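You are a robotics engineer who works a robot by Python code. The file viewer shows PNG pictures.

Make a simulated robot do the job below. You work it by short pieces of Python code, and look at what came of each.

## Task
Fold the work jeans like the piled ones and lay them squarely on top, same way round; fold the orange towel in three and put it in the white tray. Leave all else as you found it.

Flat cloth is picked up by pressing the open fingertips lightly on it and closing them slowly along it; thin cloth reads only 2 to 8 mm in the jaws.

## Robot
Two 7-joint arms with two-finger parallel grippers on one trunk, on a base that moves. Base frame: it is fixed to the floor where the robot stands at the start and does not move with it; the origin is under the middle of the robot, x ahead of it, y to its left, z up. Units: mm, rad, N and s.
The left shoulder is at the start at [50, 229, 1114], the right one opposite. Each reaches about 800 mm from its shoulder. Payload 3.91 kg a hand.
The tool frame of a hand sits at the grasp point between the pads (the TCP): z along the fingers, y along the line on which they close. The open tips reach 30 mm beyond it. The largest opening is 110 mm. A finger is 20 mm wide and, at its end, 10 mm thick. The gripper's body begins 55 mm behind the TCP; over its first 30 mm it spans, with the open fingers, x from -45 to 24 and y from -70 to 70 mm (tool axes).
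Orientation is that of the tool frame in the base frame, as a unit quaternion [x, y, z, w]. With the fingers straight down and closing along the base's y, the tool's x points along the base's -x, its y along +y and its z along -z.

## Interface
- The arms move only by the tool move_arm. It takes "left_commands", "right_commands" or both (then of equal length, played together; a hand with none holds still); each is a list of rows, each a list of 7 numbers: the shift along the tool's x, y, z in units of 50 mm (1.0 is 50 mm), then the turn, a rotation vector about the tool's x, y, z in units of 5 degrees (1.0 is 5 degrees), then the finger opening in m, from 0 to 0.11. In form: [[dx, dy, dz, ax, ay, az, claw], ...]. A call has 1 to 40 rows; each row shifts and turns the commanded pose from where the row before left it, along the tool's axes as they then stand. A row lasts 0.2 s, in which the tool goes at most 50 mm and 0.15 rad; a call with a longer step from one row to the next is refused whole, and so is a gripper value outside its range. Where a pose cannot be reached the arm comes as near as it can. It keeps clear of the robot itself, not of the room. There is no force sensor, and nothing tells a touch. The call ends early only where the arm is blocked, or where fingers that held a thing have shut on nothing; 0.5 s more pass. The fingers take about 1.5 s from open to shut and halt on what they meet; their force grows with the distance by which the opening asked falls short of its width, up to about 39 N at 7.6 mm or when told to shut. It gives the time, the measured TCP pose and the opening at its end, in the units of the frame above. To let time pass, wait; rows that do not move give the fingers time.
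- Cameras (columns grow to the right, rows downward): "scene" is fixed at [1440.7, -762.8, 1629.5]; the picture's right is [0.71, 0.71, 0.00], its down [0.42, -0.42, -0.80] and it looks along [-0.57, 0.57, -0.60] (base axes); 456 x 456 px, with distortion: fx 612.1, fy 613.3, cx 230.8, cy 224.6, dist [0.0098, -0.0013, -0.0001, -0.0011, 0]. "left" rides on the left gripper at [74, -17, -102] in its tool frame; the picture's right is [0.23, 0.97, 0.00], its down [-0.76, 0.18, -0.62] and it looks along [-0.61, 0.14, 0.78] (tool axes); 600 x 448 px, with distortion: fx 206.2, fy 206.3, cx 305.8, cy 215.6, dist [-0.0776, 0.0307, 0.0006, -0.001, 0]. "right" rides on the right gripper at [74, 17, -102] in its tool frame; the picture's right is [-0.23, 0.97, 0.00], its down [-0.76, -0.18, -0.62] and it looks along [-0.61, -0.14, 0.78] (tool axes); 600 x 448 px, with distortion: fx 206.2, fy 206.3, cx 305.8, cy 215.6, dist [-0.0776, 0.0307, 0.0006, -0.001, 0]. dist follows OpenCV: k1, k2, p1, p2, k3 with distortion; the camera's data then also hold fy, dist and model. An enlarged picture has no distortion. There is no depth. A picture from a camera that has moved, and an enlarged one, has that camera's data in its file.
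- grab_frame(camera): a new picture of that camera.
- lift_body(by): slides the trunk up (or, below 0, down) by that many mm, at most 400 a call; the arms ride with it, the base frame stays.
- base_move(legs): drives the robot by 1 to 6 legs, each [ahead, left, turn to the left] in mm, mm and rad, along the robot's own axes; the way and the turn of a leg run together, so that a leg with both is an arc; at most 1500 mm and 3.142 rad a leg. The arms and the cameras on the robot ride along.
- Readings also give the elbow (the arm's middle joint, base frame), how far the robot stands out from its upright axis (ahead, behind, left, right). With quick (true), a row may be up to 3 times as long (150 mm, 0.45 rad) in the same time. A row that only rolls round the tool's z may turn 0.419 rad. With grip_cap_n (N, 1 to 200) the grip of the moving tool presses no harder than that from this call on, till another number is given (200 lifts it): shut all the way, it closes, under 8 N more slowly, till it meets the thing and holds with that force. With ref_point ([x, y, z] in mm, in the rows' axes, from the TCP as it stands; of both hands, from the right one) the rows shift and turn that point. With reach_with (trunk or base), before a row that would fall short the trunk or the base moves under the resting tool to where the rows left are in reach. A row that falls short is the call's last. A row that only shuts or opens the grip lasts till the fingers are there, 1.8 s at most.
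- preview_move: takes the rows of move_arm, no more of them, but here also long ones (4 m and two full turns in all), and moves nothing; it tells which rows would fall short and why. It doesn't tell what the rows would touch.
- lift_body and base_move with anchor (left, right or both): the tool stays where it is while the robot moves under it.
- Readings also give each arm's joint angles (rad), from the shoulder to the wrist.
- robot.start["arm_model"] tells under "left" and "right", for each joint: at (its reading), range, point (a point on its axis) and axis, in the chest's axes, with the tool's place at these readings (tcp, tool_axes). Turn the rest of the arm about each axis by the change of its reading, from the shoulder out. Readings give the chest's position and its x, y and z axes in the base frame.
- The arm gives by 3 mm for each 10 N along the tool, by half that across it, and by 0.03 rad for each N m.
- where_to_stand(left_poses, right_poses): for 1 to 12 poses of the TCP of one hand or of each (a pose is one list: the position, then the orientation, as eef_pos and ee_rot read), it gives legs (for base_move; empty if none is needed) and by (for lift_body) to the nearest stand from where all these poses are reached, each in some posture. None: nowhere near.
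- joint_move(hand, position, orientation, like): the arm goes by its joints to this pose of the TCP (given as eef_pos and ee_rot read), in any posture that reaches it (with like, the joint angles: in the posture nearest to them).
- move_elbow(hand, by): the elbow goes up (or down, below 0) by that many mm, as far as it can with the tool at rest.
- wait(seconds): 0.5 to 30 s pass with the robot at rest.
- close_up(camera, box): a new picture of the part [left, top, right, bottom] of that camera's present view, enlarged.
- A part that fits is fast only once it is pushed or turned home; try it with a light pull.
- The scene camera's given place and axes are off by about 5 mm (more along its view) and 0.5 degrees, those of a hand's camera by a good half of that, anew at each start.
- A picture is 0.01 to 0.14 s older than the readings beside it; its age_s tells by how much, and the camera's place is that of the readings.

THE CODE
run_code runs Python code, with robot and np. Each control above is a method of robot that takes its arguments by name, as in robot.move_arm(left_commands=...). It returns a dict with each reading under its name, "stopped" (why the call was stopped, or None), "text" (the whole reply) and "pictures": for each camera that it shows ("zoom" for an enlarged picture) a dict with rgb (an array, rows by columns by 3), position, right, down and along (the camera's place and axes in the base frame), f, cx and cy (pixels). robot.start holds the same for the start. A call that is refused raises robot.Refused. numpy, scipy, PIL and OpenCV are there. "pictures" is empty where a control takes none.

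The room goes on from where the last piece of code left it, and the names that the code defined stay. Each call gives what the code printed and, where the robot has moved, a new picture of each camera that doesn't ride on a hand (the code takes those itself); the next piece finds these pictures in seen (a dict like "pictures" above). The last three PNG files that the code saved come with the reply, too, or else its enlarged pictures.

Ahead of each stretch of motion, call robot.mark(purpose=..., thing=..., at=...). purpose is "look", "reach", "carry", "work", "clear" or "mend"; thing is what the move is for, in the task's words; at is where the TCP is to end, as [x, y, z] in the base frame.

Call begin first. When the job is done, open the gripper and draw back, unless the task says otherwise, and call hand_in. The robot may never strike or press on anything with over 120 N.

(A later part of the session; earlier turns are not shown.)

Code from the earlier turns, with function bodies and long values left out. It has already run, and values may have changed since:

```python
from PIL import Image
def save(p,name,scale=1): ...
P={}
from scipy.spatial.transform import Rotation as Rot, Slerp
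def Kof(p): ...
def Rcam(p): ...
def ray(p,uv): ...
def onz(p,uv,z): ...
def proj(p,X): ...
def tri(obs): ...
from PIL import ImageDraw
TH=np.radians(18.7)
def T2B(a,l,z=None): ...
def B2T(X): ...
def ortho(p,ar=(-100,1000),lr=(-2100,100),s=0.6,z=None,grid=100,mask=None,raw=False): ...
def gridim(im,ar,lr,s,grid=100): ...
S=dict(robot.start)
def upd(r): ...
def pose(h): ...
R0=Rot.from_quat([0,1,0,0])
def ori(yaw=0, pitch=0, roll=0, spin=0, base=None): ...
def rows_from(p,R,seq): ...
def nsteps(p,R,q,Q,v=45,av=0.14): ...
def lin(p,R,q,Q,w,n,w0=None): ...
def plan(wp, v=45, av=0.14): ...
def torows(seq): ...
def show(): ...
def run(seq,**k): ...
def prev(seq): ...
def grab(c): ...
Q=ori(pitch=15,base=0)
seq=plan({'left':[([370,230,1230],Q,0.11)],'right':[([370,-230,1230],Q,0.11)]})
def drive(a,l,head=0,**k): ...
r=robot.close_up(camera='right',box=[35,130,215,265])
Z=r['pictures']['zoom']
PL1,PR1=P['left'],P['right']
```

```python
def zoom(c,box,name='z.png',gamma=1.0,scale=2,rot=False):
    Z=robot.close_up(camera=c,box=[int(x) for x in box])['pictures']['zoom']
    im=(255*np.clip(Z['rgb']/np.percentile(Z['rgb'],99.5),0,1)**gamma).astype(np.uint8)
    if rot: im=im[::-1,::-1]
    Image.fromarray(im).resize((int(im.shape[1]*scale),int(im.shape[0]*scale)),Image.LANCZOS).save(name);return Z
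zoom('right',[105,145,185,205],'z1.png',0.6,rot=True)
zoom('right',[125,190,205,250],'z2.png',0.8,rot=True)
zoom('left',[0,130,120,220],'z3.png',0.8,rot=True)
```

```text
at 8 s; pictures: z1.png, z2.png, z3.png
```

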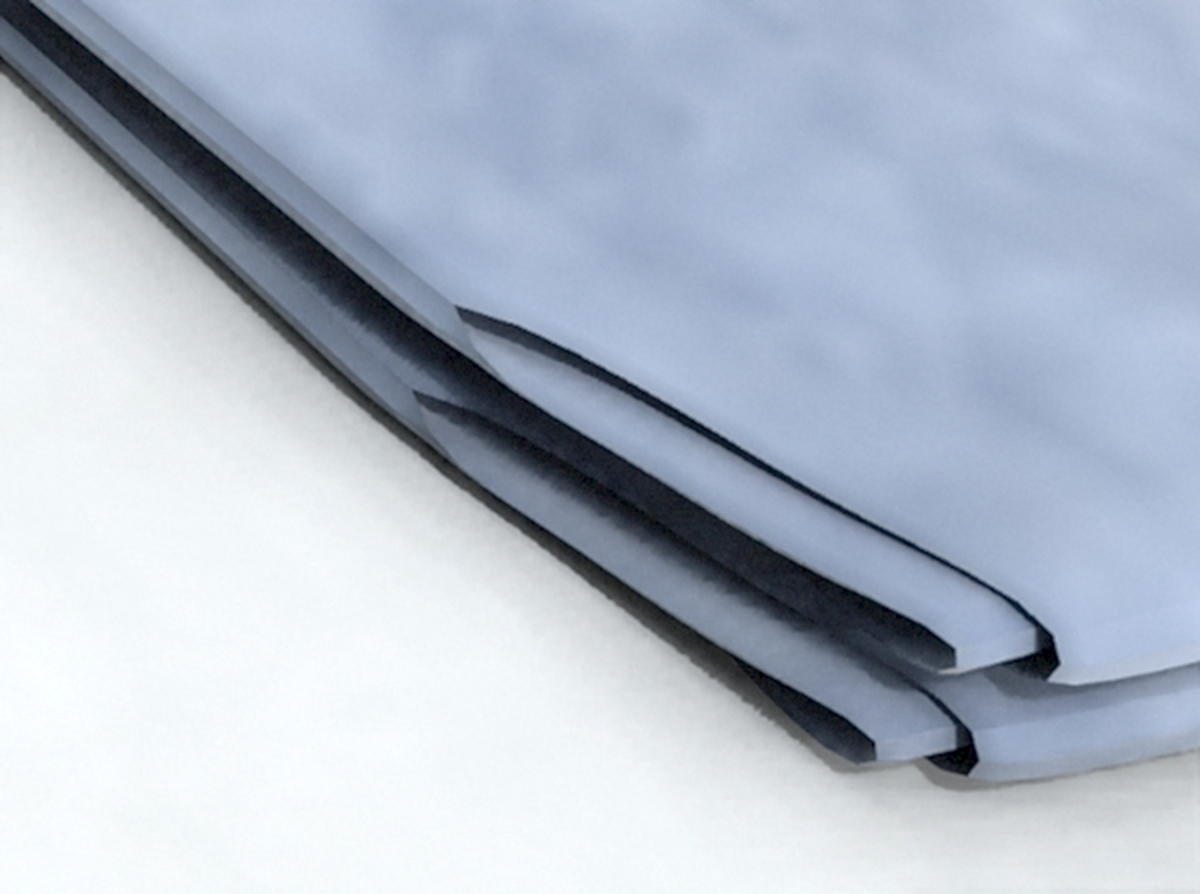

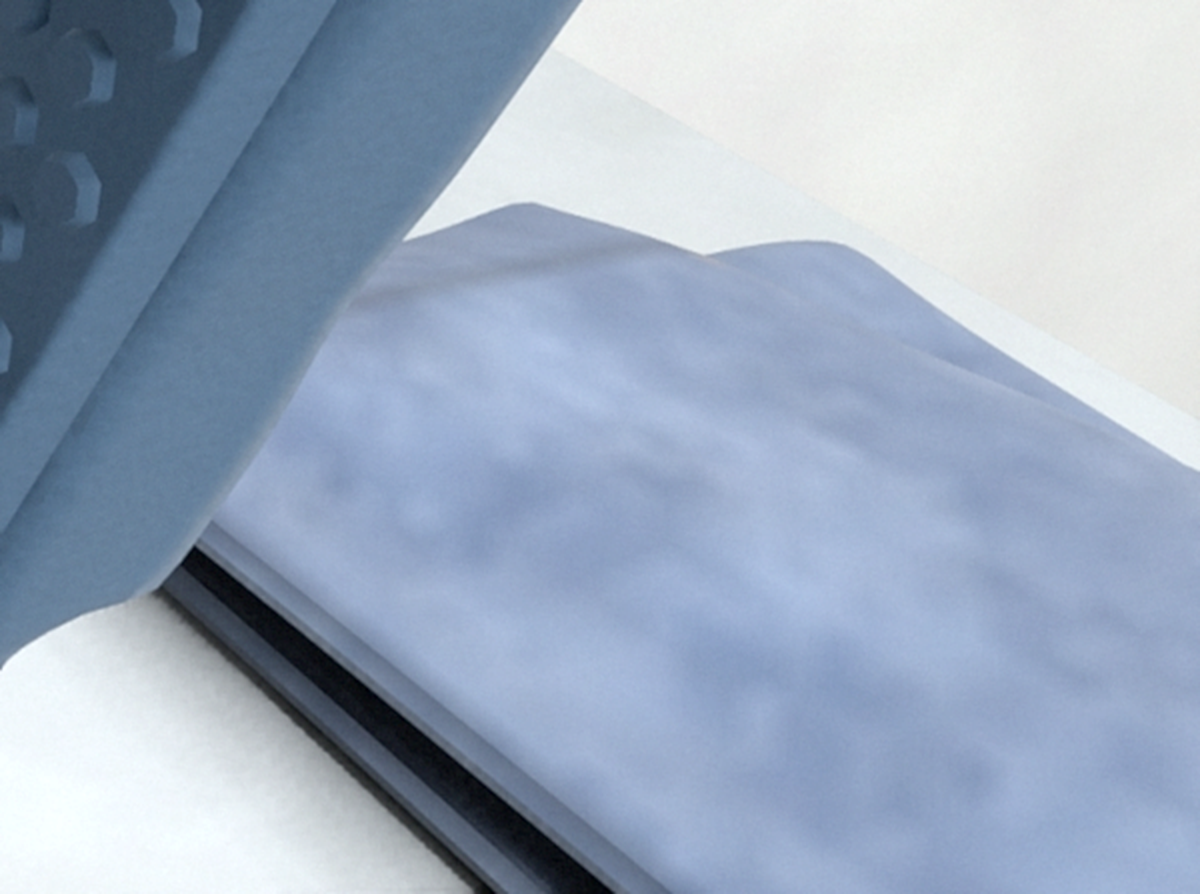

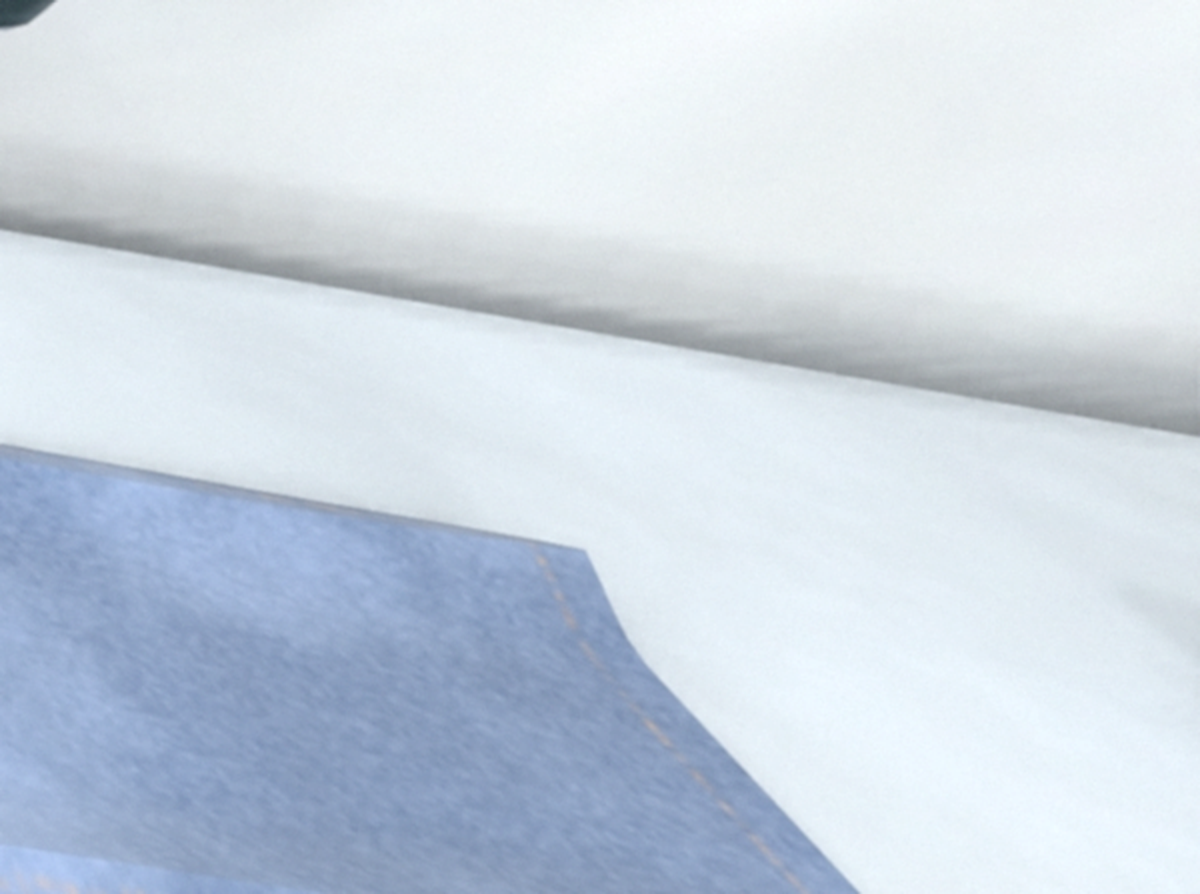

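```python
import re
def stand(lp=None,rp=None):
    k={}
    if lp:k['left_poses']=[[*map(float,p),*map(float,R.as_quat())] for p,R in lp]
    if rp:k['right_poses']=[[*map(float,p),*map(float,R.as_quat())] for p,R in rp]
    r=robot.where_to_stand(**k)
    if r['legs'] is None: return None
    x,y,h=S['robot x, y, heading']
    for ah,le,tu in r['legs']:
        V=np.eye(2) if abs(tu)<1e-6 else np.array([[np.sin(tu),-(1-np.cos(tu))],[1-np.cos(tu),np.sin(tu)]])/tu
        d=np.array([[np.cos(h),-np.sin(h)],[np.sin(h),np.cos(h)]])@V@[ah,le];x+=d[0];y+=d[1];h+=tu
    return np.round(B2T([x,y,0])[:2]).tolist(),round(np.degrees(h-TH)),r['by']
for a in (450,500,550,600,650,700):
    print(a,stand([(T2B(a,-790,835),ori(pitch=45))],[(T2B(a,-1250,835),ori(pitch=45))]),stand([(T2B(a,-790,835),ori(pitch=0))],[(T2B(a,-1250,835),ori(pitch=0))]))
for a in (450,500,550,600):
    print(a,stand([(T2B(a-50,-540,835),ori(yaw=20,pitch=45))],[(T2B(a,-1510,835),ori(yaw=-20,pitch=45))]))
save(grab('scene'),'scene.png',2)
```

```text
450 ([-176.0, -1019.0], -1, 0.0) ([-176.0, -1019.0], -1, -100.0)
500 ([-176.0, -1019.0], -1, -100.0) None
550 ([-176.0, -1019.0], -1, -100.0) None
600 None None
650 None None
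700 None None
450 ([-177.0, -1094.0], -1, -100.0)
500 ([-176.0, -1019.0], -1, -100.0)
550 ([-177.0, -1094.0], -1, -100.0)
600 None
at 8 s; pictures: scene, scene.png
```

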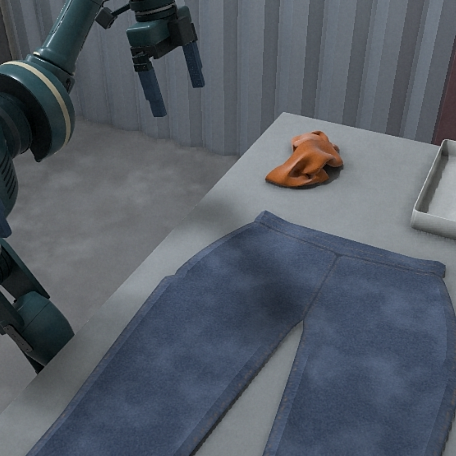

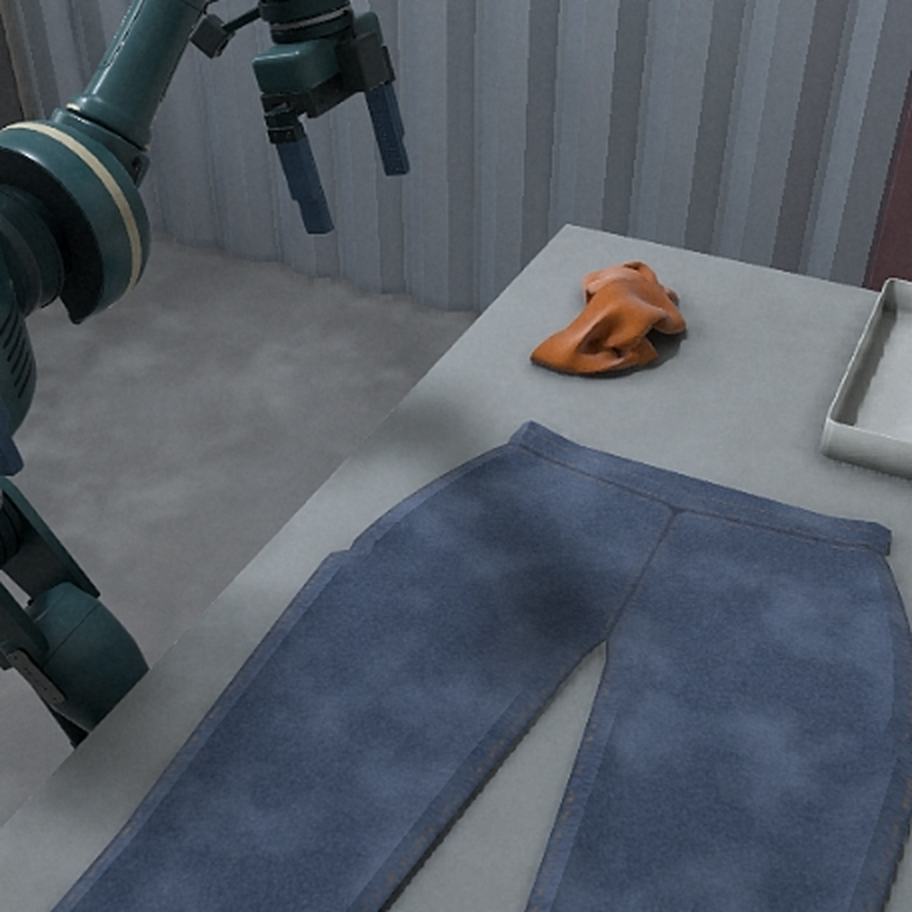

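```python
p0=robot.start['pictures']['scene']
sc=4
im=Image.fromarray(p0['rgb'][:380,:200]).resize((200*sc,380*sc),Image.LANCZOS);dr=ImageDraw.Draw(im)
for z,col in((806,'red'),(700,'yellow'),(900,'lime'),(500,'cyan')):
    for x in(0,100,150):
        uv=(proj(p0,[[x,-150,z],[x,0,z],[x,150,z]])+.5)*sc;dr.line([tuple(u) for u in uv],fill=col);dr.text(tuple(uv[2]),f'{x},{z}',fill=col)
    uv=(proj(p0,[[0,0,z],[150,0,z]])+.5)*sc;dr.line([tuple(u) for u in uv],fill=col)
im.save('z1.png')
zoom('right',[135,35,245,150],'z2.png',0.8,rot=True)
zoom('scene',[230,195,330,275],'z3.png',0.8)
AM=robot.start['arm_model']
def fk(h,q):
    m=AM[h];R=np.eye(3);t=np.zeros(3);pts=[];axs=[]
    for i in range(7):
        ax=np.array(m['axis'][i]);ax=ax/np.linalg.norm(ax);pt=np.array(m['point'][i])
        pts.append(R@pt+t);axs.append(R@ax)
        Ri=Rot.from_rotvec(ax*(q[i]-m['at'][i])).as_matrix()
        t=t+R@(pt-Ri@pt);R=R@Ri
    return R@np.array(m['tcp'])+t,R@np.array(m['tool_axes']).T,np.array(pts),np.array(axs)
for h in('left','right'):
    q=np.array(S[h+'_joint angles']);p,R,pts,_=fk(h,q)
    Rc=np.array(S['chest axes']).T
    print(Rc@p+S['chest position'],S[h+'_eef_pos'])
    for e in(0.035,0.1,0.2,0.3,0.5):
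        q[3]=e;pts=fk(h,q)[2];print(e,np.linalg.norm(pts[5]-pts[1]))
```

```text
[ 744.6 -182.4 1229.9] [744.7, -182.3, 1229.9]
0.035 610.6545099527826
0.1 611.2833702777646
0.2 610.990495538117
0.3 609.1708637569936
0.5 600.9733438929113
[ 887.3 -618.8 1231.3] [887.5, -619.3, 1230.8]
0.035 610.5609981484033
0.1 611.1931086509768
0.2 610.9054260212994
0.3 609.0912073778783
0.5 600.9051225590504
at 8 s; pictures: z1.png, z2.png, z3.png
```

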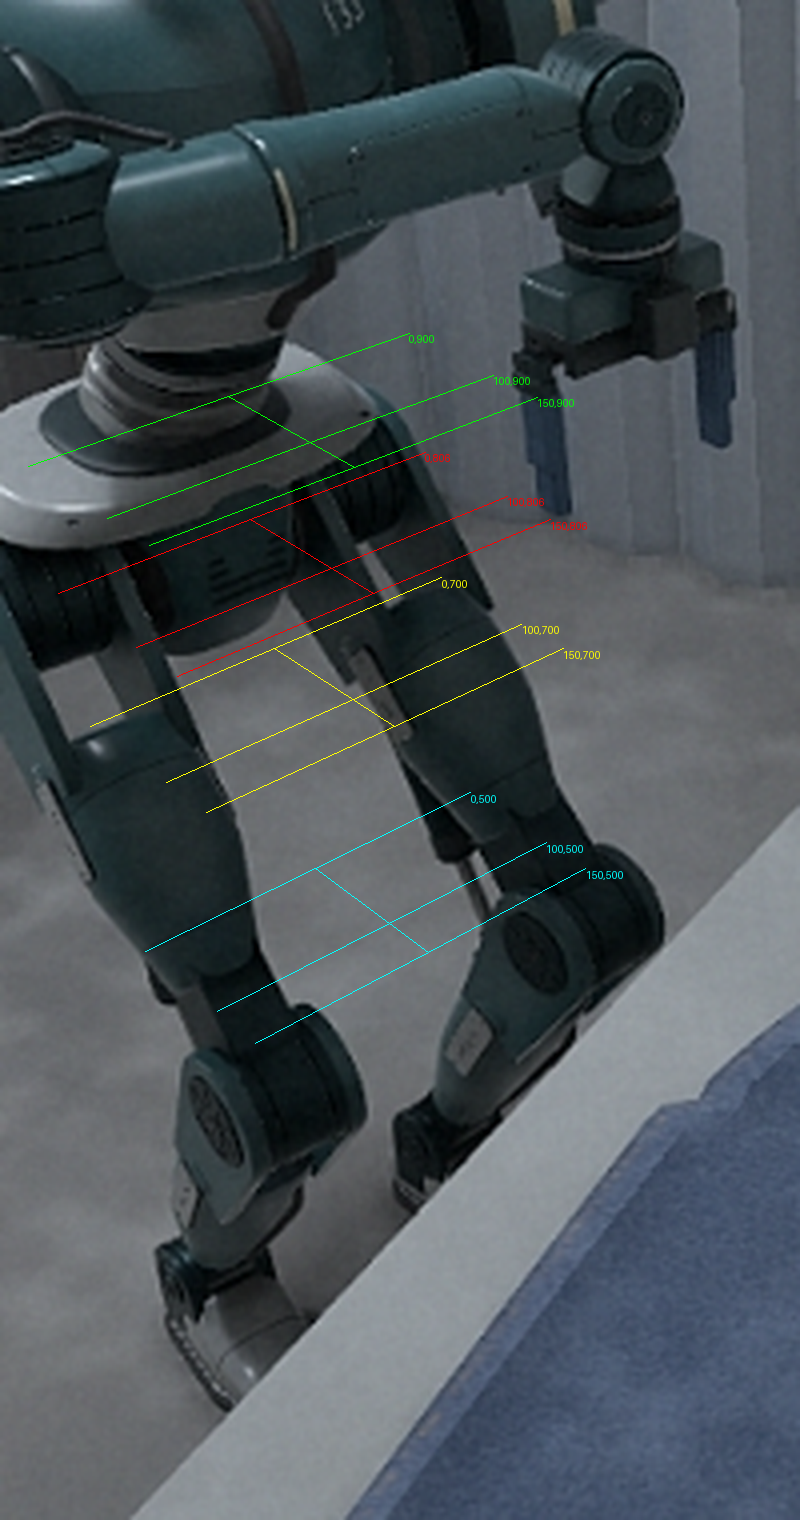

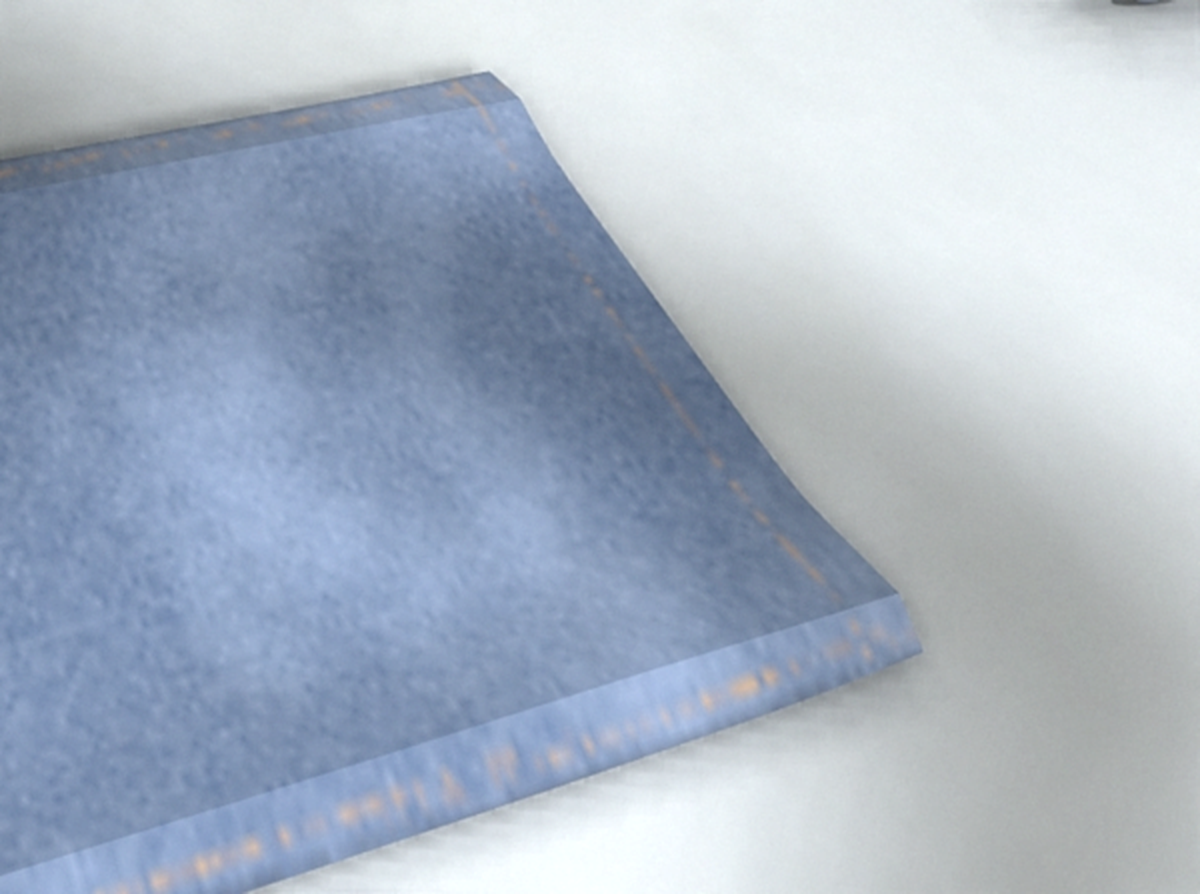

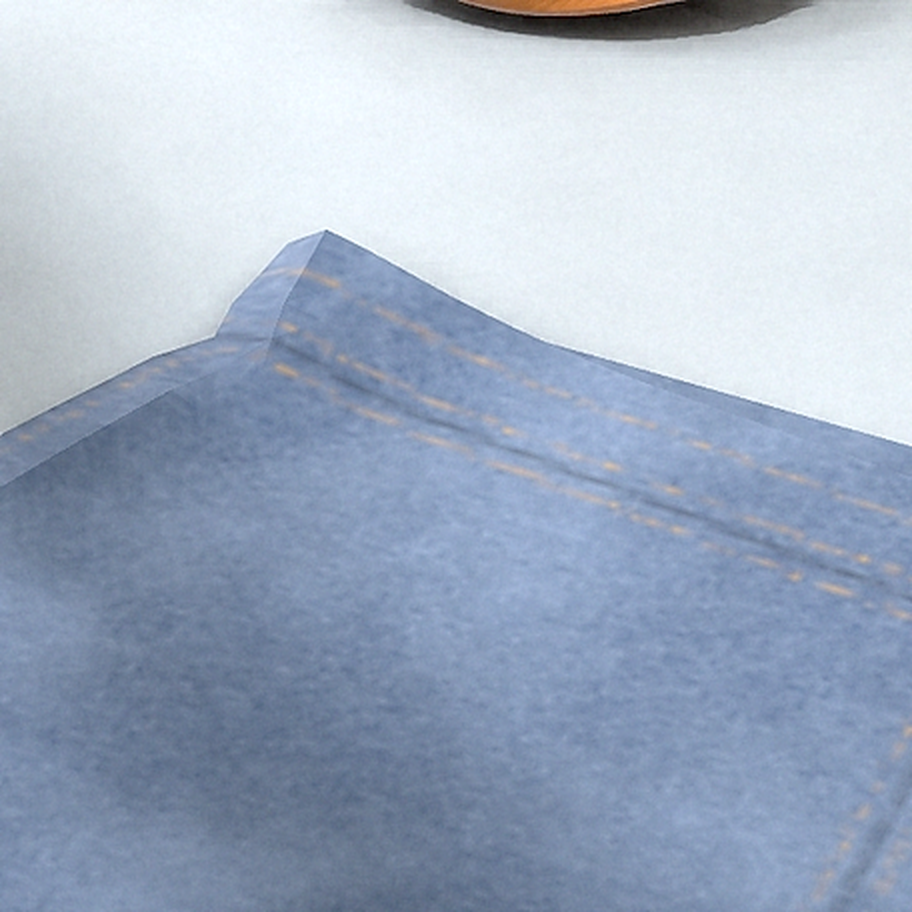

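```python
def zc(c,X,half,name,gamma=0.8):
    p=grab(c);uv=proj(p,X)[0];H,W=p['rgb'].shape[:2]
    hx=half;hy=half*H/W
    x0=int(np.clip(uv[0]-hx,0,W-2*hx));y0=int(np.clip(uv[1]-hy,0,H-2*hy))
    return zoom(c,[x0,y0,x0+2*hx,y0+2*hy],name,gamma)
ZA={}
for c,hf in(('scene',110),('left',110),('right',110)):
    ZA[c]=zc(c,T2B(400,-660),hf,'z.png')
    ortho(ZA[c],ar=(250,680),lr=(-900,-450),s=2,z=812,grid=50).save(c+'_o.png')
```

```text
at 8 s; pictures: left_o.png, z.png, right_o.png
```

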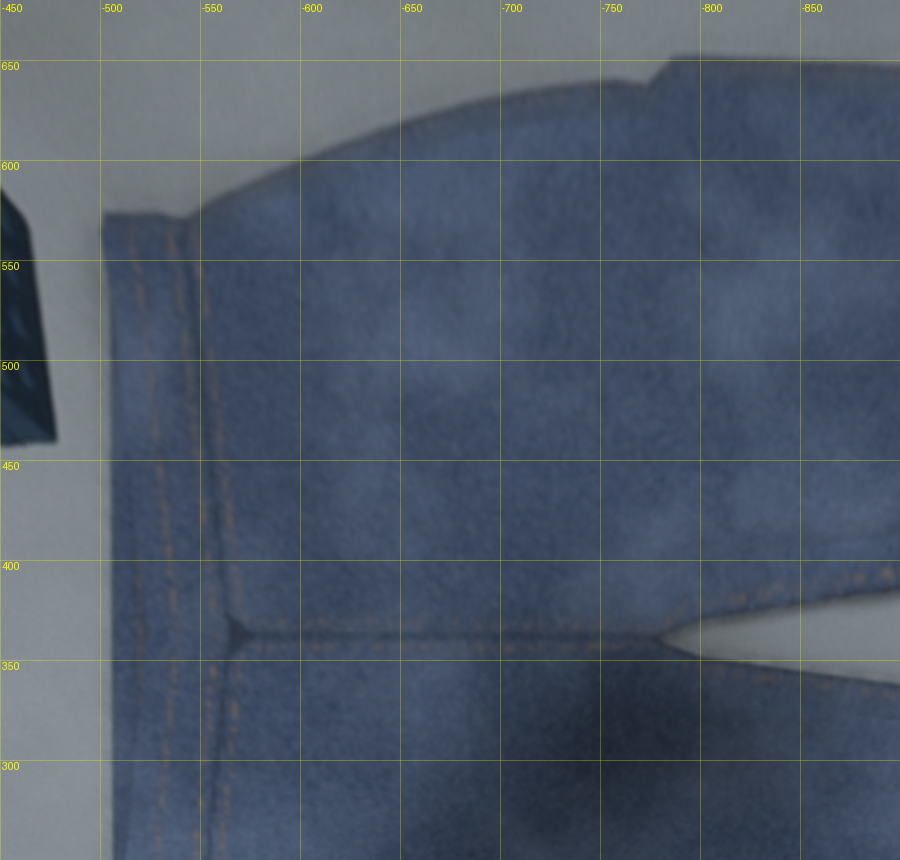

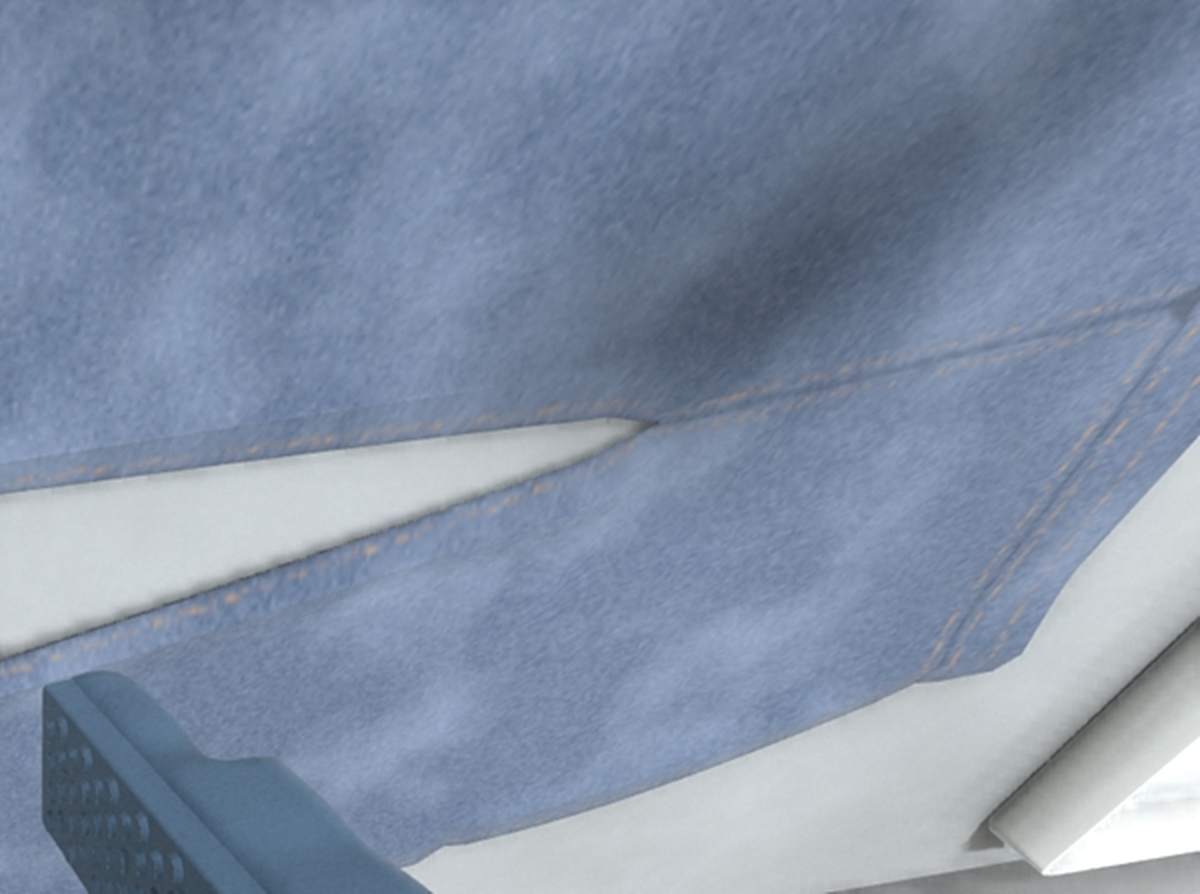

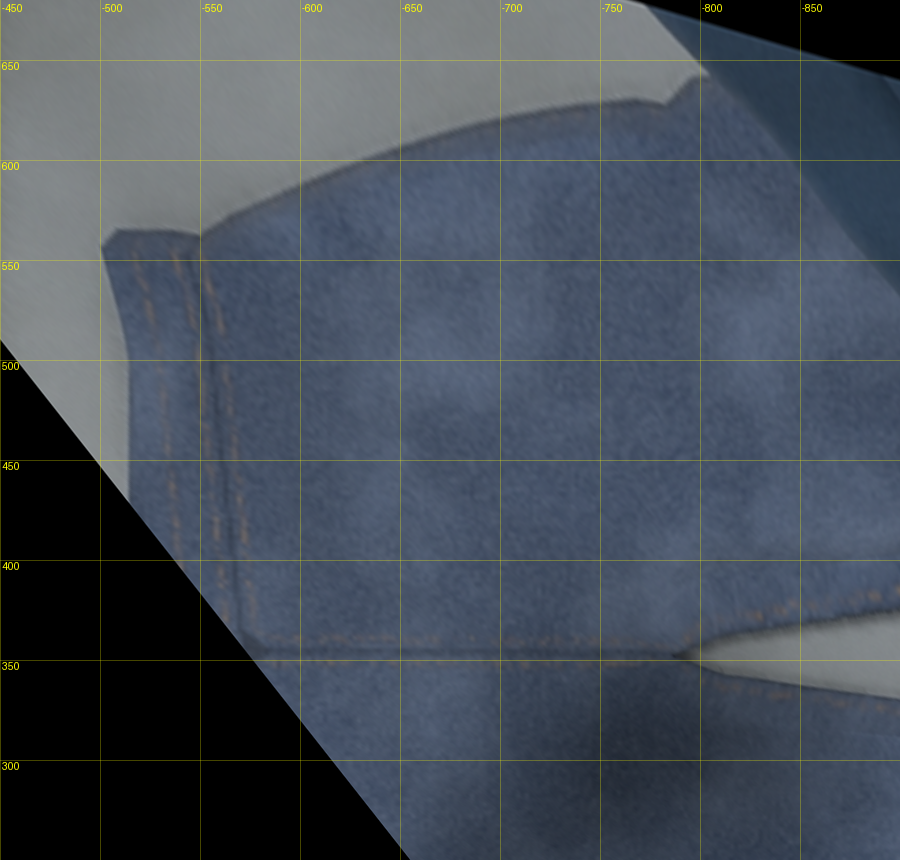

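```python
ZT=801.
robot.mark(purpose='reach',thing='work jeans, far waist corner and far hem',at=T2B(600,-1495,830).tolist())
drive(-142,-1082);show()
def tcp_for(a,l,z,Q):
    # TCP such that the lowest edge of the fingertips is at (a,l,z)
    x=Q.apply([1,0,0]);s=-np.sign(x[2])*min(1,abs(x[2])/0.1)
    return T2B(a,l,z)-Q.apply([10*s,0,30])
QL=ori(yaw=8,pitch=43);QR=ori(yaw=-8,pitch=43)
seq=plan({'left':[(tcp_for(535,-560,870,QL),QL,0.07),(tcp_for(558,-560,800,QL),QL,0.07)],'right':[(tcp_for(585,-1495,870,QR),QR,0.07),(tcp_for(610,-1495,800,QR),QR,0.07)]})
prev(seq)
for c in('left','right'):
    P[c]=grab(c)
ortho(P['right'],ar=(200,800),lr=(-2100,-1200),s=1.4,z=806,grid=50).save('o.png')
```

```text
left T [ 232.4 -852.6 1229.2] w 109.9 zaxis [0.25, 0.0, -0.97] q [-0.192, 2.391, 0.845, 1.827, 2.318, -1.569, 0.78] elbow [ -32.6 -652.1 1343.8]
right T [  232.9 -1312.1  1229.4] w 109.9 zaxis [0.26, 0.0, -0.97] q [2.449, 0.895, -1.625, 1.829, -1.075, 1.878, -2.142] elbow [   45.7 -1539.8  1273.9]
base T [ -137.6 -1079.6  1114. ] head 0.1 out [400.0, 300.0, 500.0, 520.0] t 8.9 stopped None
left hand would fall short: row 12, 13, 14 (row 12: joint 1, 5 at its end (1 is at the shoulder); short by 7.0 mm and 0.0 rad; another posture of the arm reaches the last pose; with reach_with the robot looks for a place from which the rows are in reach)
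at 9 s; pictures: scene, o.png
```

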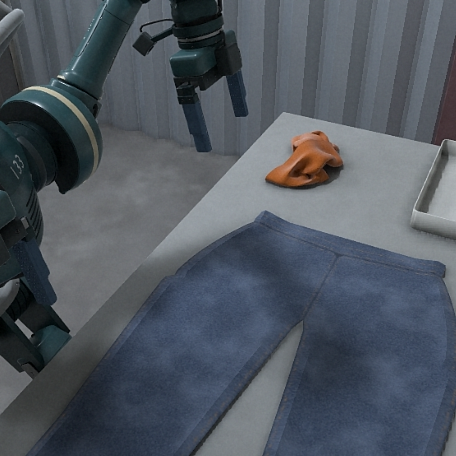

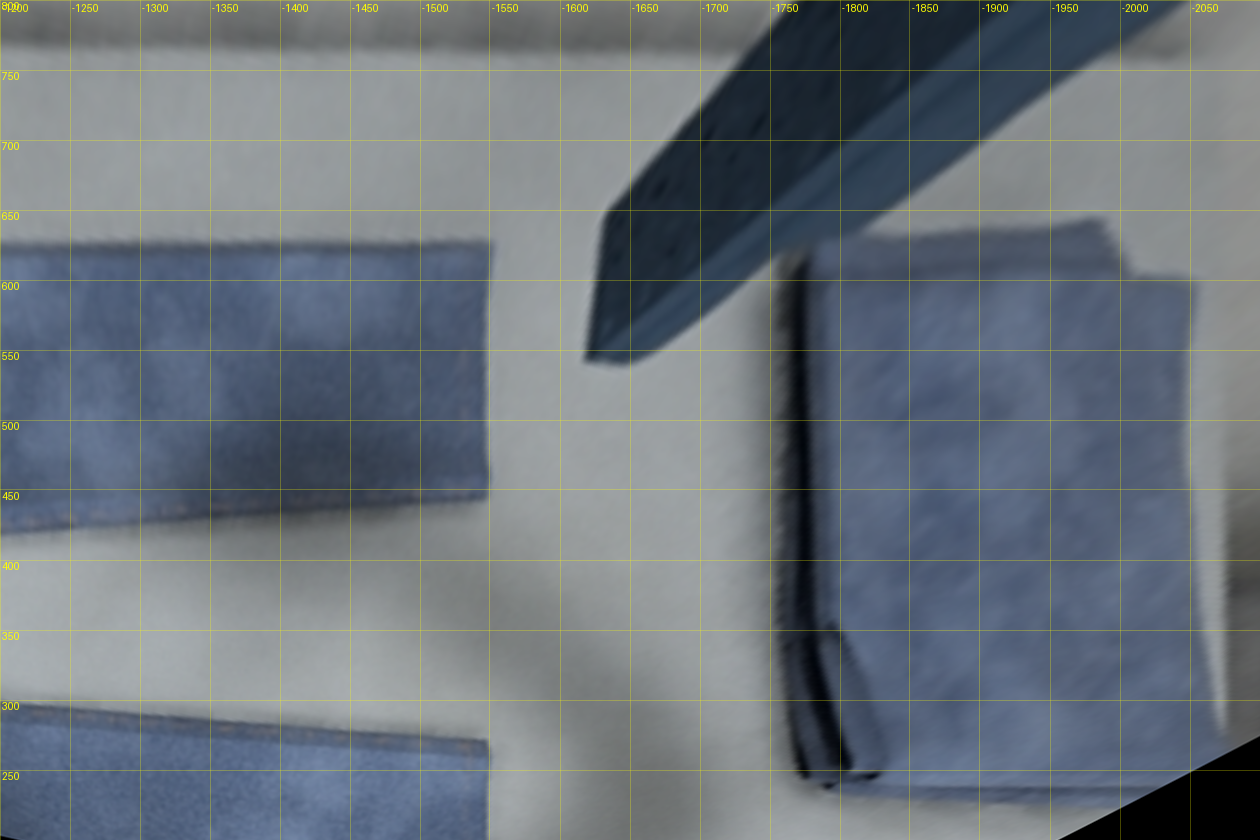

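```python
from scipy.optimize import least_squares
def chest(base=None):
    if base is None: return np.array(S['chest position'],float),np.array(S['chest axes'],float).T
    a,l,hd,z=base
    return T2B(a,l,z),Rot.from_euler('z',TH+np.radians(hd)).as_matrix()
def ik(h,p,Q,q0,base=None,ez=None,wq=0.5):
    c,Rc=chest(base);pc=Rc.T@(np.array(p)-c);Rt=Rc.T@Q.as_matrix()
    lo,hi=np.array(AM[h]['range']).T;q0=np.clip(q0,lo+.02,hi-.02)
    def f(q):
        t,R,pts,_=fk(h,q)
        r=[t-pc,200*Rot.from_matrix(R.T@Rt).as_rotvec(),wq*(q-q0)]
        if ez is not None: r.append([0.05*(pts[3][2]+c[2]-ez)])
        return np.concatenate(r)
    s=least_squares(f,q0,bounds=(lo+.01,hi-.01),max_nfev=60)
    t,R,pts,_=fk(h,s.x)
    return s.x,np.linalg.norm(s.fun[:6]),B2T(Rc@pts[3]+c)
def pq(q): return [round(float(x),2) for x in q]
NAT=np.array([1.2,0.5,-1.0,1.2,1.8,-1.0,0.5])
for h,Q,pp in(('left',QL,[(535,-560,870),(558,-560,800),(357,-590,1000),(160,-590,820)]),('right',QR,[(585,-1495,870),(610,-1495,800),(357,-1465,1050),(105,-1465,820)])):
    for q0 in(NAT,NAT*[1,1,1,1,0,-1,0]+[0,0,0,0,-1.3,0,-2.4],np.array([1.2,0.5,-0.3,1.2,0,1.,0]),np.array([1.2,0.5,-0.3,1.2,0,-1.,0])):
        q=q0
        for x in pp:
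            q,e,el=ik(h,tcp_for(*x,Q),Q,q);print(h,x,pq(q),round(e,1),el)
        print()
```

```text
left (535, -560, 870) [1.18, 0.95, -1.1, 0.96, 1.21, -0.81, 0.14] 0.0 [  94.7 -611.1 1047.6]
left (558, -560, 800) [1.13, 0.76, -1.08, 0.63, 1.29, -0.67, -0.07] 0.0 [ 129.6 -652.4 1020.4]
left (357, -590, 1000) [1.19, 1.59, -1.02, 1.88, 1.29, -1.05, 0.5] 0.0 [ -73.7 -543.3 1120. ]
left (160, -590, 820) [1.43, 2.16, -2.0, 2.27, 0.75, -0.42, 0.7] 0.0 [-246.  -586.6 1128.6]

left (535, -560, 870) [1.24, 0.97, -1.23, 0.96, -1.87, 0.77, -2.99] 0.0 [  95.  -608.8 1057.7]
left (558, -560, 800) [1.34, 0.82, -1.71, 0.73, -1.57, 0.49, -2.99] 9.2 [ 130.2 -639.  1059.6]
left (357, -590, 1000) [1.6, 1.59, -1.43, 1.88, -1.85, 1.06, -2.65] 0.0 [ -73.3 -543.3 1117.9]
left (160, -590, 820) [1.57, 2.2, -2.07, 2.27, -2.3, 0.49, -2.59] 0.0 [-257.6 -593.6 1105.3]

left (535, -560, 870) [0.97, 0.84, -0.6, 0.96, 0.94, -0.97, 0.03] 0.0 [  99.1 -630.8 1004.8]
left (558, -560, 800) [1.0, 0.68, -0.61, 0.63, 0.97, -0.78, -0.15] 0.0 [ 130.2 -667.8  993.9]
left (357, -590, 1000) [0.35, 1.07, 0.23, 1.88, 0.97, -1.53, 0.27] 0.0 [ -20.3 -579.8  983.7]
left (160, -590, 820) [-0.54, 0.35, 0.93, 2.27, 0.92, -1.32, -0.26] 0.0 [-225.6 -733.4  863. ]

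left (535, -560, 870) [0.87, 0.58, 0.01, 0.96, 0.53, -1.16, -0.21] 0.0 [ 122.2 -683.8  960.5]
left (558, -560, 800) [0.94, 0.51, -0.01, 0.63, 0.53, -0.91, -0.33] 0.0 [ 141.9 -702.1  969.9]
left (357, -590, 1000) [0.53, 0.7, 0.39, 1.88, 0.66, -1.83, -0.01] 0.0 [  45.9 -648.8  922.6]
left (160, -590, 820) [-0.23, 0.14, 1.04, 2.27, 0.78, -1.6, -0.5] 0.0 [-148.1 -791.8  815.8]

right (585, -1495, 870) [1.3, 0.75, -1.28, 0.95, 1.06, -0.83, 0.44] 0.0 [  145.3 -1508.6  1053.3]
right (610, -1495, 800) [1.23, 0.54, -1.25, 0.56, 1.14, -0.65, 0.22] 0.0 [  174.4 -1454.4  1026. ]
right (357, -1465, 1050) [1.44, 1.38, -1.06, 2.07, 1.19, -1.39, 0.8] 0.0 [  -11.  -1612.7  1113.2]
right (105, -1465, 820) [1.38, 2.26, -2.24, 2.5, 0.1, -0.38, 1.17] 32.1 [ -270.7 -1560.9  1137.6]

right (585, -1495, 870) [1.32, 0.76, -1.33, 0.95, -2.06, 0.81, -2.7] 0.0 [  145.6 -1509.5  1057.7]
right (610, -1495, 800) [1.24, 0.54, -1.29, 0.56, -1.97, 0.64, -2.91] 0.0 [  174.8 -1455.1  1028.4]
right (357, -1465, 1050) [1.48, 1.39, -1.1, 2.07, -1.95, 1.39, -2.34] 0.0 [  -11.7 -1612.8  1114.9]
right (105, -1465, 820) [1.72, 2.48, -2.36, 2.5, -2.47, 0.52, -2.7] 32.0 [ -318.5 -1513.1  1065.5]

right (585, -1495, 870) [1.01, 0.58, -0.53, 0.95, 0.63, -1.05, 0.2] 0.0 [  147.3 -1471.3   987. ]
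right (610, -1495, 800) [1.07, 0.43, -0.55, 0.56, 0.65, -0.79, 0.05] 0.0 [  172.1 -1431.6   991.6]
right (357, -1465, 1050) [0.83, 1.14, -0.28, 2.07, 1.02, -1.66, 0.66] 0.0 [   25.  -1590.8  1036.6]
right (105, -1465, 820) [1.07, 2.14, -2.07, 2.5, -0.37, -0.42, 1.75] 32.1 [ -224.1 -1582.5  1178.8]

right (585, -1495, 870) [0.95, 0.4, -0.13, 0.95, 0.35, -1.14, 0.0] 0.0 [  156.6 -1428.9   960.9]
right (610, -1495, 800) [1.03, 0.33, -0.15, 0.56, 0.35, -0.85, -0.08] 0.0 [  175.6 -1408.9   979.4]
right (357, -1465, 1050) [0.75, 0.72, 0.05, 2.07, 0.7, -2.0, 0.37] 0.0 [   85.4 -1516.4   956.3]
right (105, -1465, 820) [0.98, 2.12, -2.02, 2.5, -0.46, -0.44, 1.86] 32.1 [ -212.1 -1586.2  1187.2]
at 9 s; pictures: none, as the robot has not moved
```

```python
c,Rc=chest()
tg={}
for h,Q,x in(('left',QL,(470,-570,940)),('right',QR,(520,-1485,940))):
    q,e,el=ik(h,tcp_for(*x,Q),Q,NAT);tg[h]=(tcp_for(*x,Q),Q,q);print(h,pq(q),e,el)
    q0=np.array(S[h+'_joint angles'])
    for t in np.linspace(0,1,9):
        p,R,pts,_=fk(h,q0+(q-q0)*t);print(B2T(Rc@p+c),B2T(Rc@pts[3]+c))
```

```text
left [1.08, 1.19, -0.91, 1.4, 1.15, -1.01, 0.31] 0.019187390852568754 [  31.7 -571.3 1063.7]
[ 232.5 -852.7 1229.4] [ -29.2 -653.2 1344.2]
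[ 259.5 -760.5 1245.2] [ -64.7 -618.  1315.4]
[ 272.9 -668.3 1238.8] [ -89.7 -588.6 1276.4]
[ 282.1 -588.8 1208.1] [-101.5 -566.  1231. ]
[ 296.1 -531.9 1157.9] [ -98.7 -551.  1183.6]
[ 321.1 -503.  1098.3] [ -81.7 -544.  1139.2]
[ 358.4 -502.8 1040.7] [ -52.  -545.2 1102.2]
[ 405.2 -527.8  995.3] [ -12.9 -554.5 1076.2]
[ 456.9 -571.8  968.7] [  31.7 -571.3 1063.7]
right [1.28, 0.98, -1.15, 1.41, 0.98, -1.07, 0.6] 0.0020541086937589125 [   95.7 -1558.3  1067.1]
[  233.  -1311.8  1228.8] [   48.3 -1540.9  1273.4]
[  245.9 -1233.2  1228.1] [   67.5 -1543.   1251.4]
[  266.5 -1180.3  1266.8] [   83.2 -1545.1  1227.1]
[  315.2 -1172.1  1319.7] [   95.1 -1547.3  1201.2]
[  393.2 -1212.1  1348.6] [  103.1 -1549.5  1174.2]
[  480.  -1286.8  1322.7] [  107.1 -1551.6  1146.7]
[  543.1 -1372.2  1234.4] [  107.1 -1553.9  1119.3]
[  554.9 -1442.9  1103.6] [  103.2 -1556.1  1092.6]
[  506.9 -1483.1   968.8] [   95.7 -1558.3  1067.1]
at 9 s; pictures: none, as the robot has not moved
```

```python
robot.mark(purpose='reach',thing='work jeans, far waist corner',at=tg['left'][0].tolist())
for h in('left','right'):
    p,Q,q=tg[h]
    if h=='right': robot.mark(purpose='reach',thing='work jeans, far hem',at=p.tolist())
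    r=upd(robot.joint_move(hand=h,position=p.tolist(),orientation=Q.as_quat().tolist(),like=q.tolist()))
show()
for c in('left','right'):
    P[c]=grab(c);save(P[c],c+'.png',2)
PL2,PR2=P['left'],P['right']
```

```text
left T [ 457.  -571.7  968.7] w 109.9 zaxis [0.67, 0.09, -0.73] q [1.047, 1.169, -0.86, 1.388, 1.124, -1.028, 0.307] elbow [  33.2 -572.8 1059.9]
right T [  507.4 -1483.5   968.4] w 109.9 zaxis [0.67, -0.09, -0.73] q [1.271, 0.97, -1.138, 1.393, 0.983, -1.07, 0.585] elbow [   95.4 -1555.7  1067.9]
base T [ -137.7 -1079.5  1116. ] head 0.1 out [680.0, 300.0, 580.0, 540.0] t 17.8 stopped None
at 18 s; pictures: scene, left.png, right.png
```

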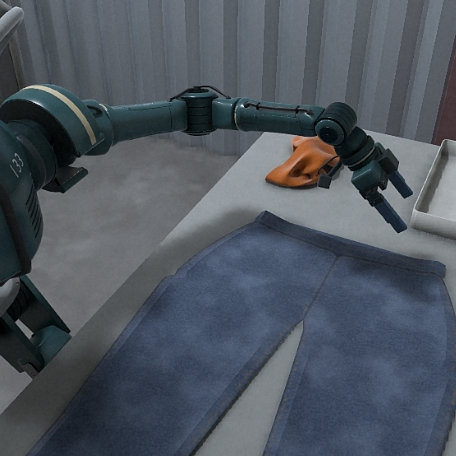

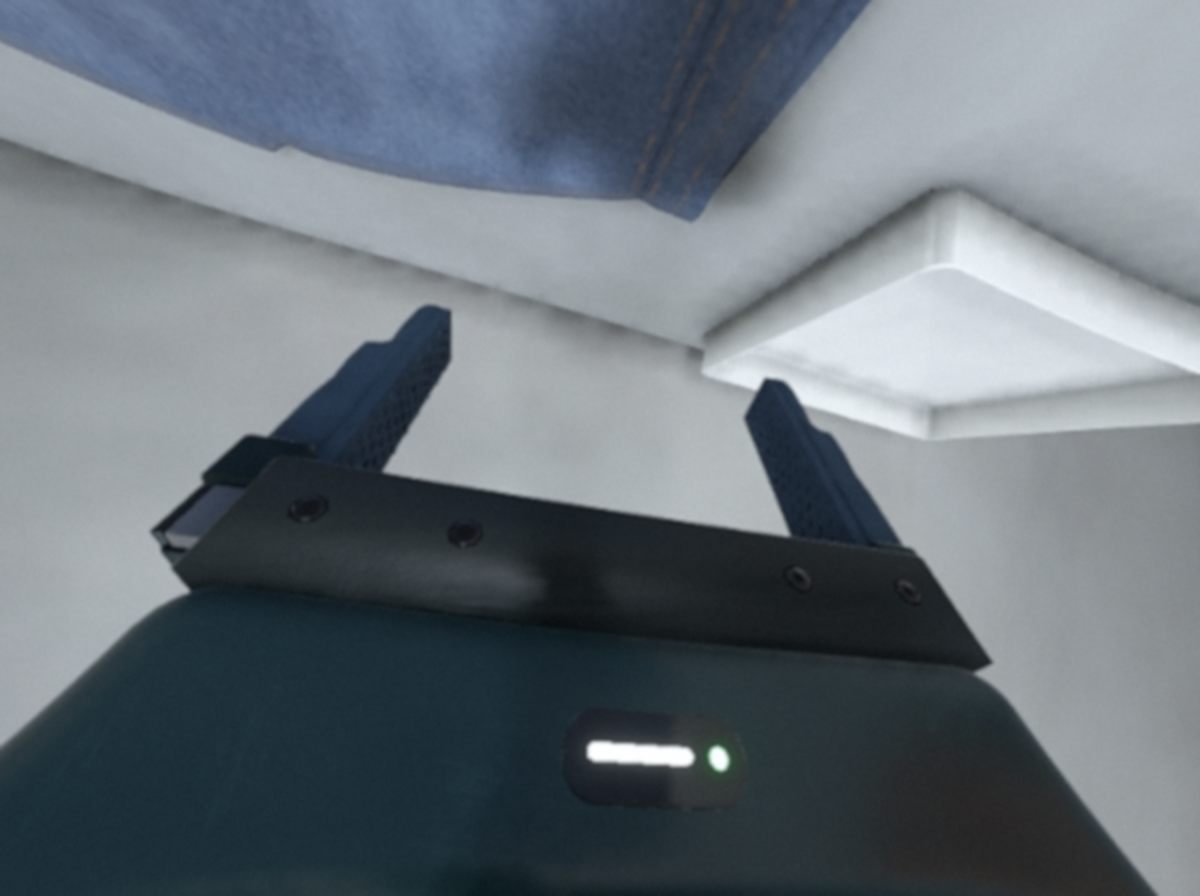

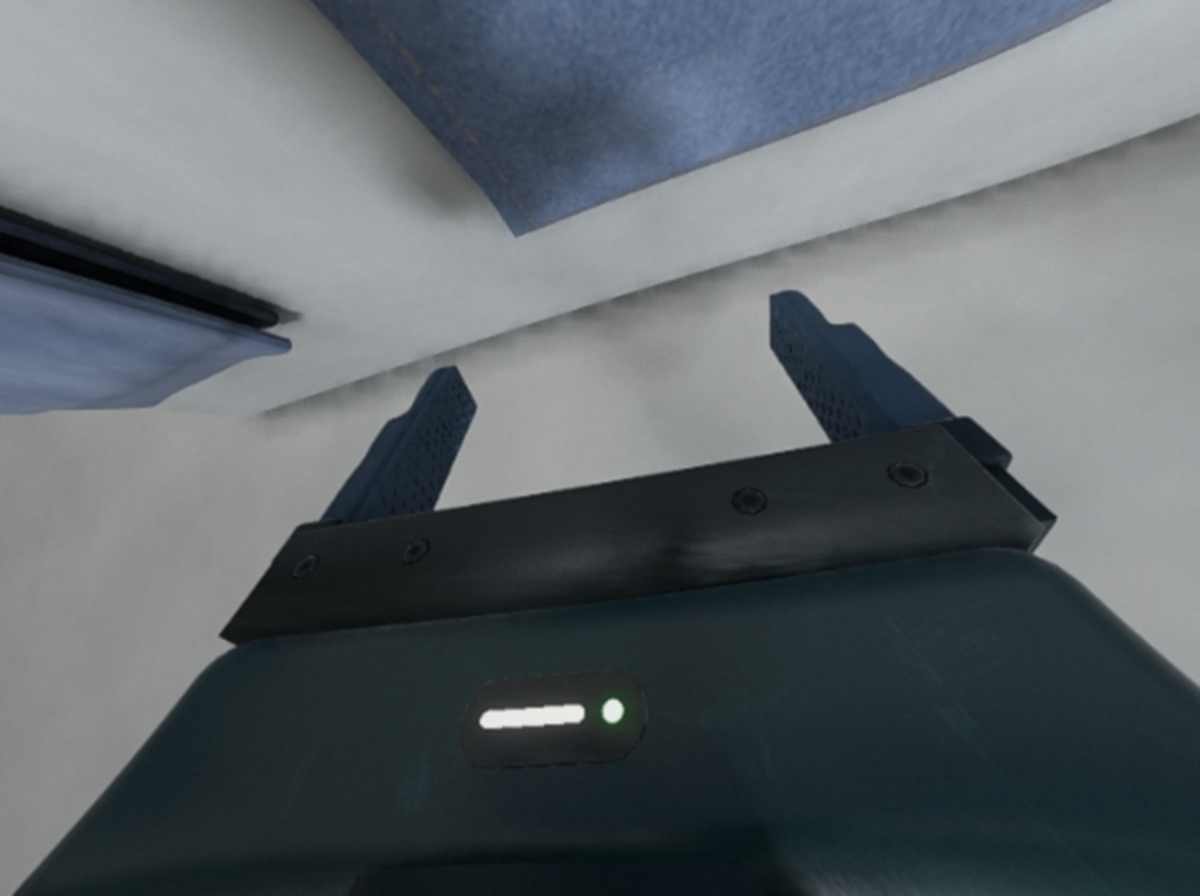

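```python
zoom('right',[0,95,165,218],'z1.png',0.45,rot=True)
def tt(obs):
    X,e=tri(obs);print(B2T(X),e);return X
tt([(PL2,(347,110)),(PL1,(363,206.5))])
tt([(PL2,(138,74.5)),(PL1,(286,206))])
tt([(PL2,(351.5,175)),(PL1,(369.5,239.5))])
tt([(PR2,(258,118)),(PR1,(255.5,215))])
tt([(PR2,(145,172.5)),(P['right'],(145,172.5)),(PR1,(172,236))])
ortho(PL2,ar=(430,800),lr=(-850,-300),s=2,z=808,grid=50).save('o.png')
ortho(PR2,ar=(430,800),lr=(-1850,-1300),s=2,z=808,grid=50).save('o2.png')
```

```text
[ 542.5 -514.5  827.2] [array([0.6, 4.2]), array([-0.5, -1.3])]
[ 641.4 -781.7  806. ] [array([1.4, 5.5]), array([-0. , -1.6])]
[ 848.  -334.3  765.1] [array([1.6, 0.6]), array([-1. , -0.2])]
[  869.7 -1683.2   598.8] [array([ 0.3, -1.3]), array([-0.3,  0.6])]
[ 1070.1 -2453.9   485.4] [array([-1.1, -1. ]), array([-1.1, -1. ]), array([0.8, 1.6])]
at 18 s; pictures: z1.png, o.png, o2.png
```

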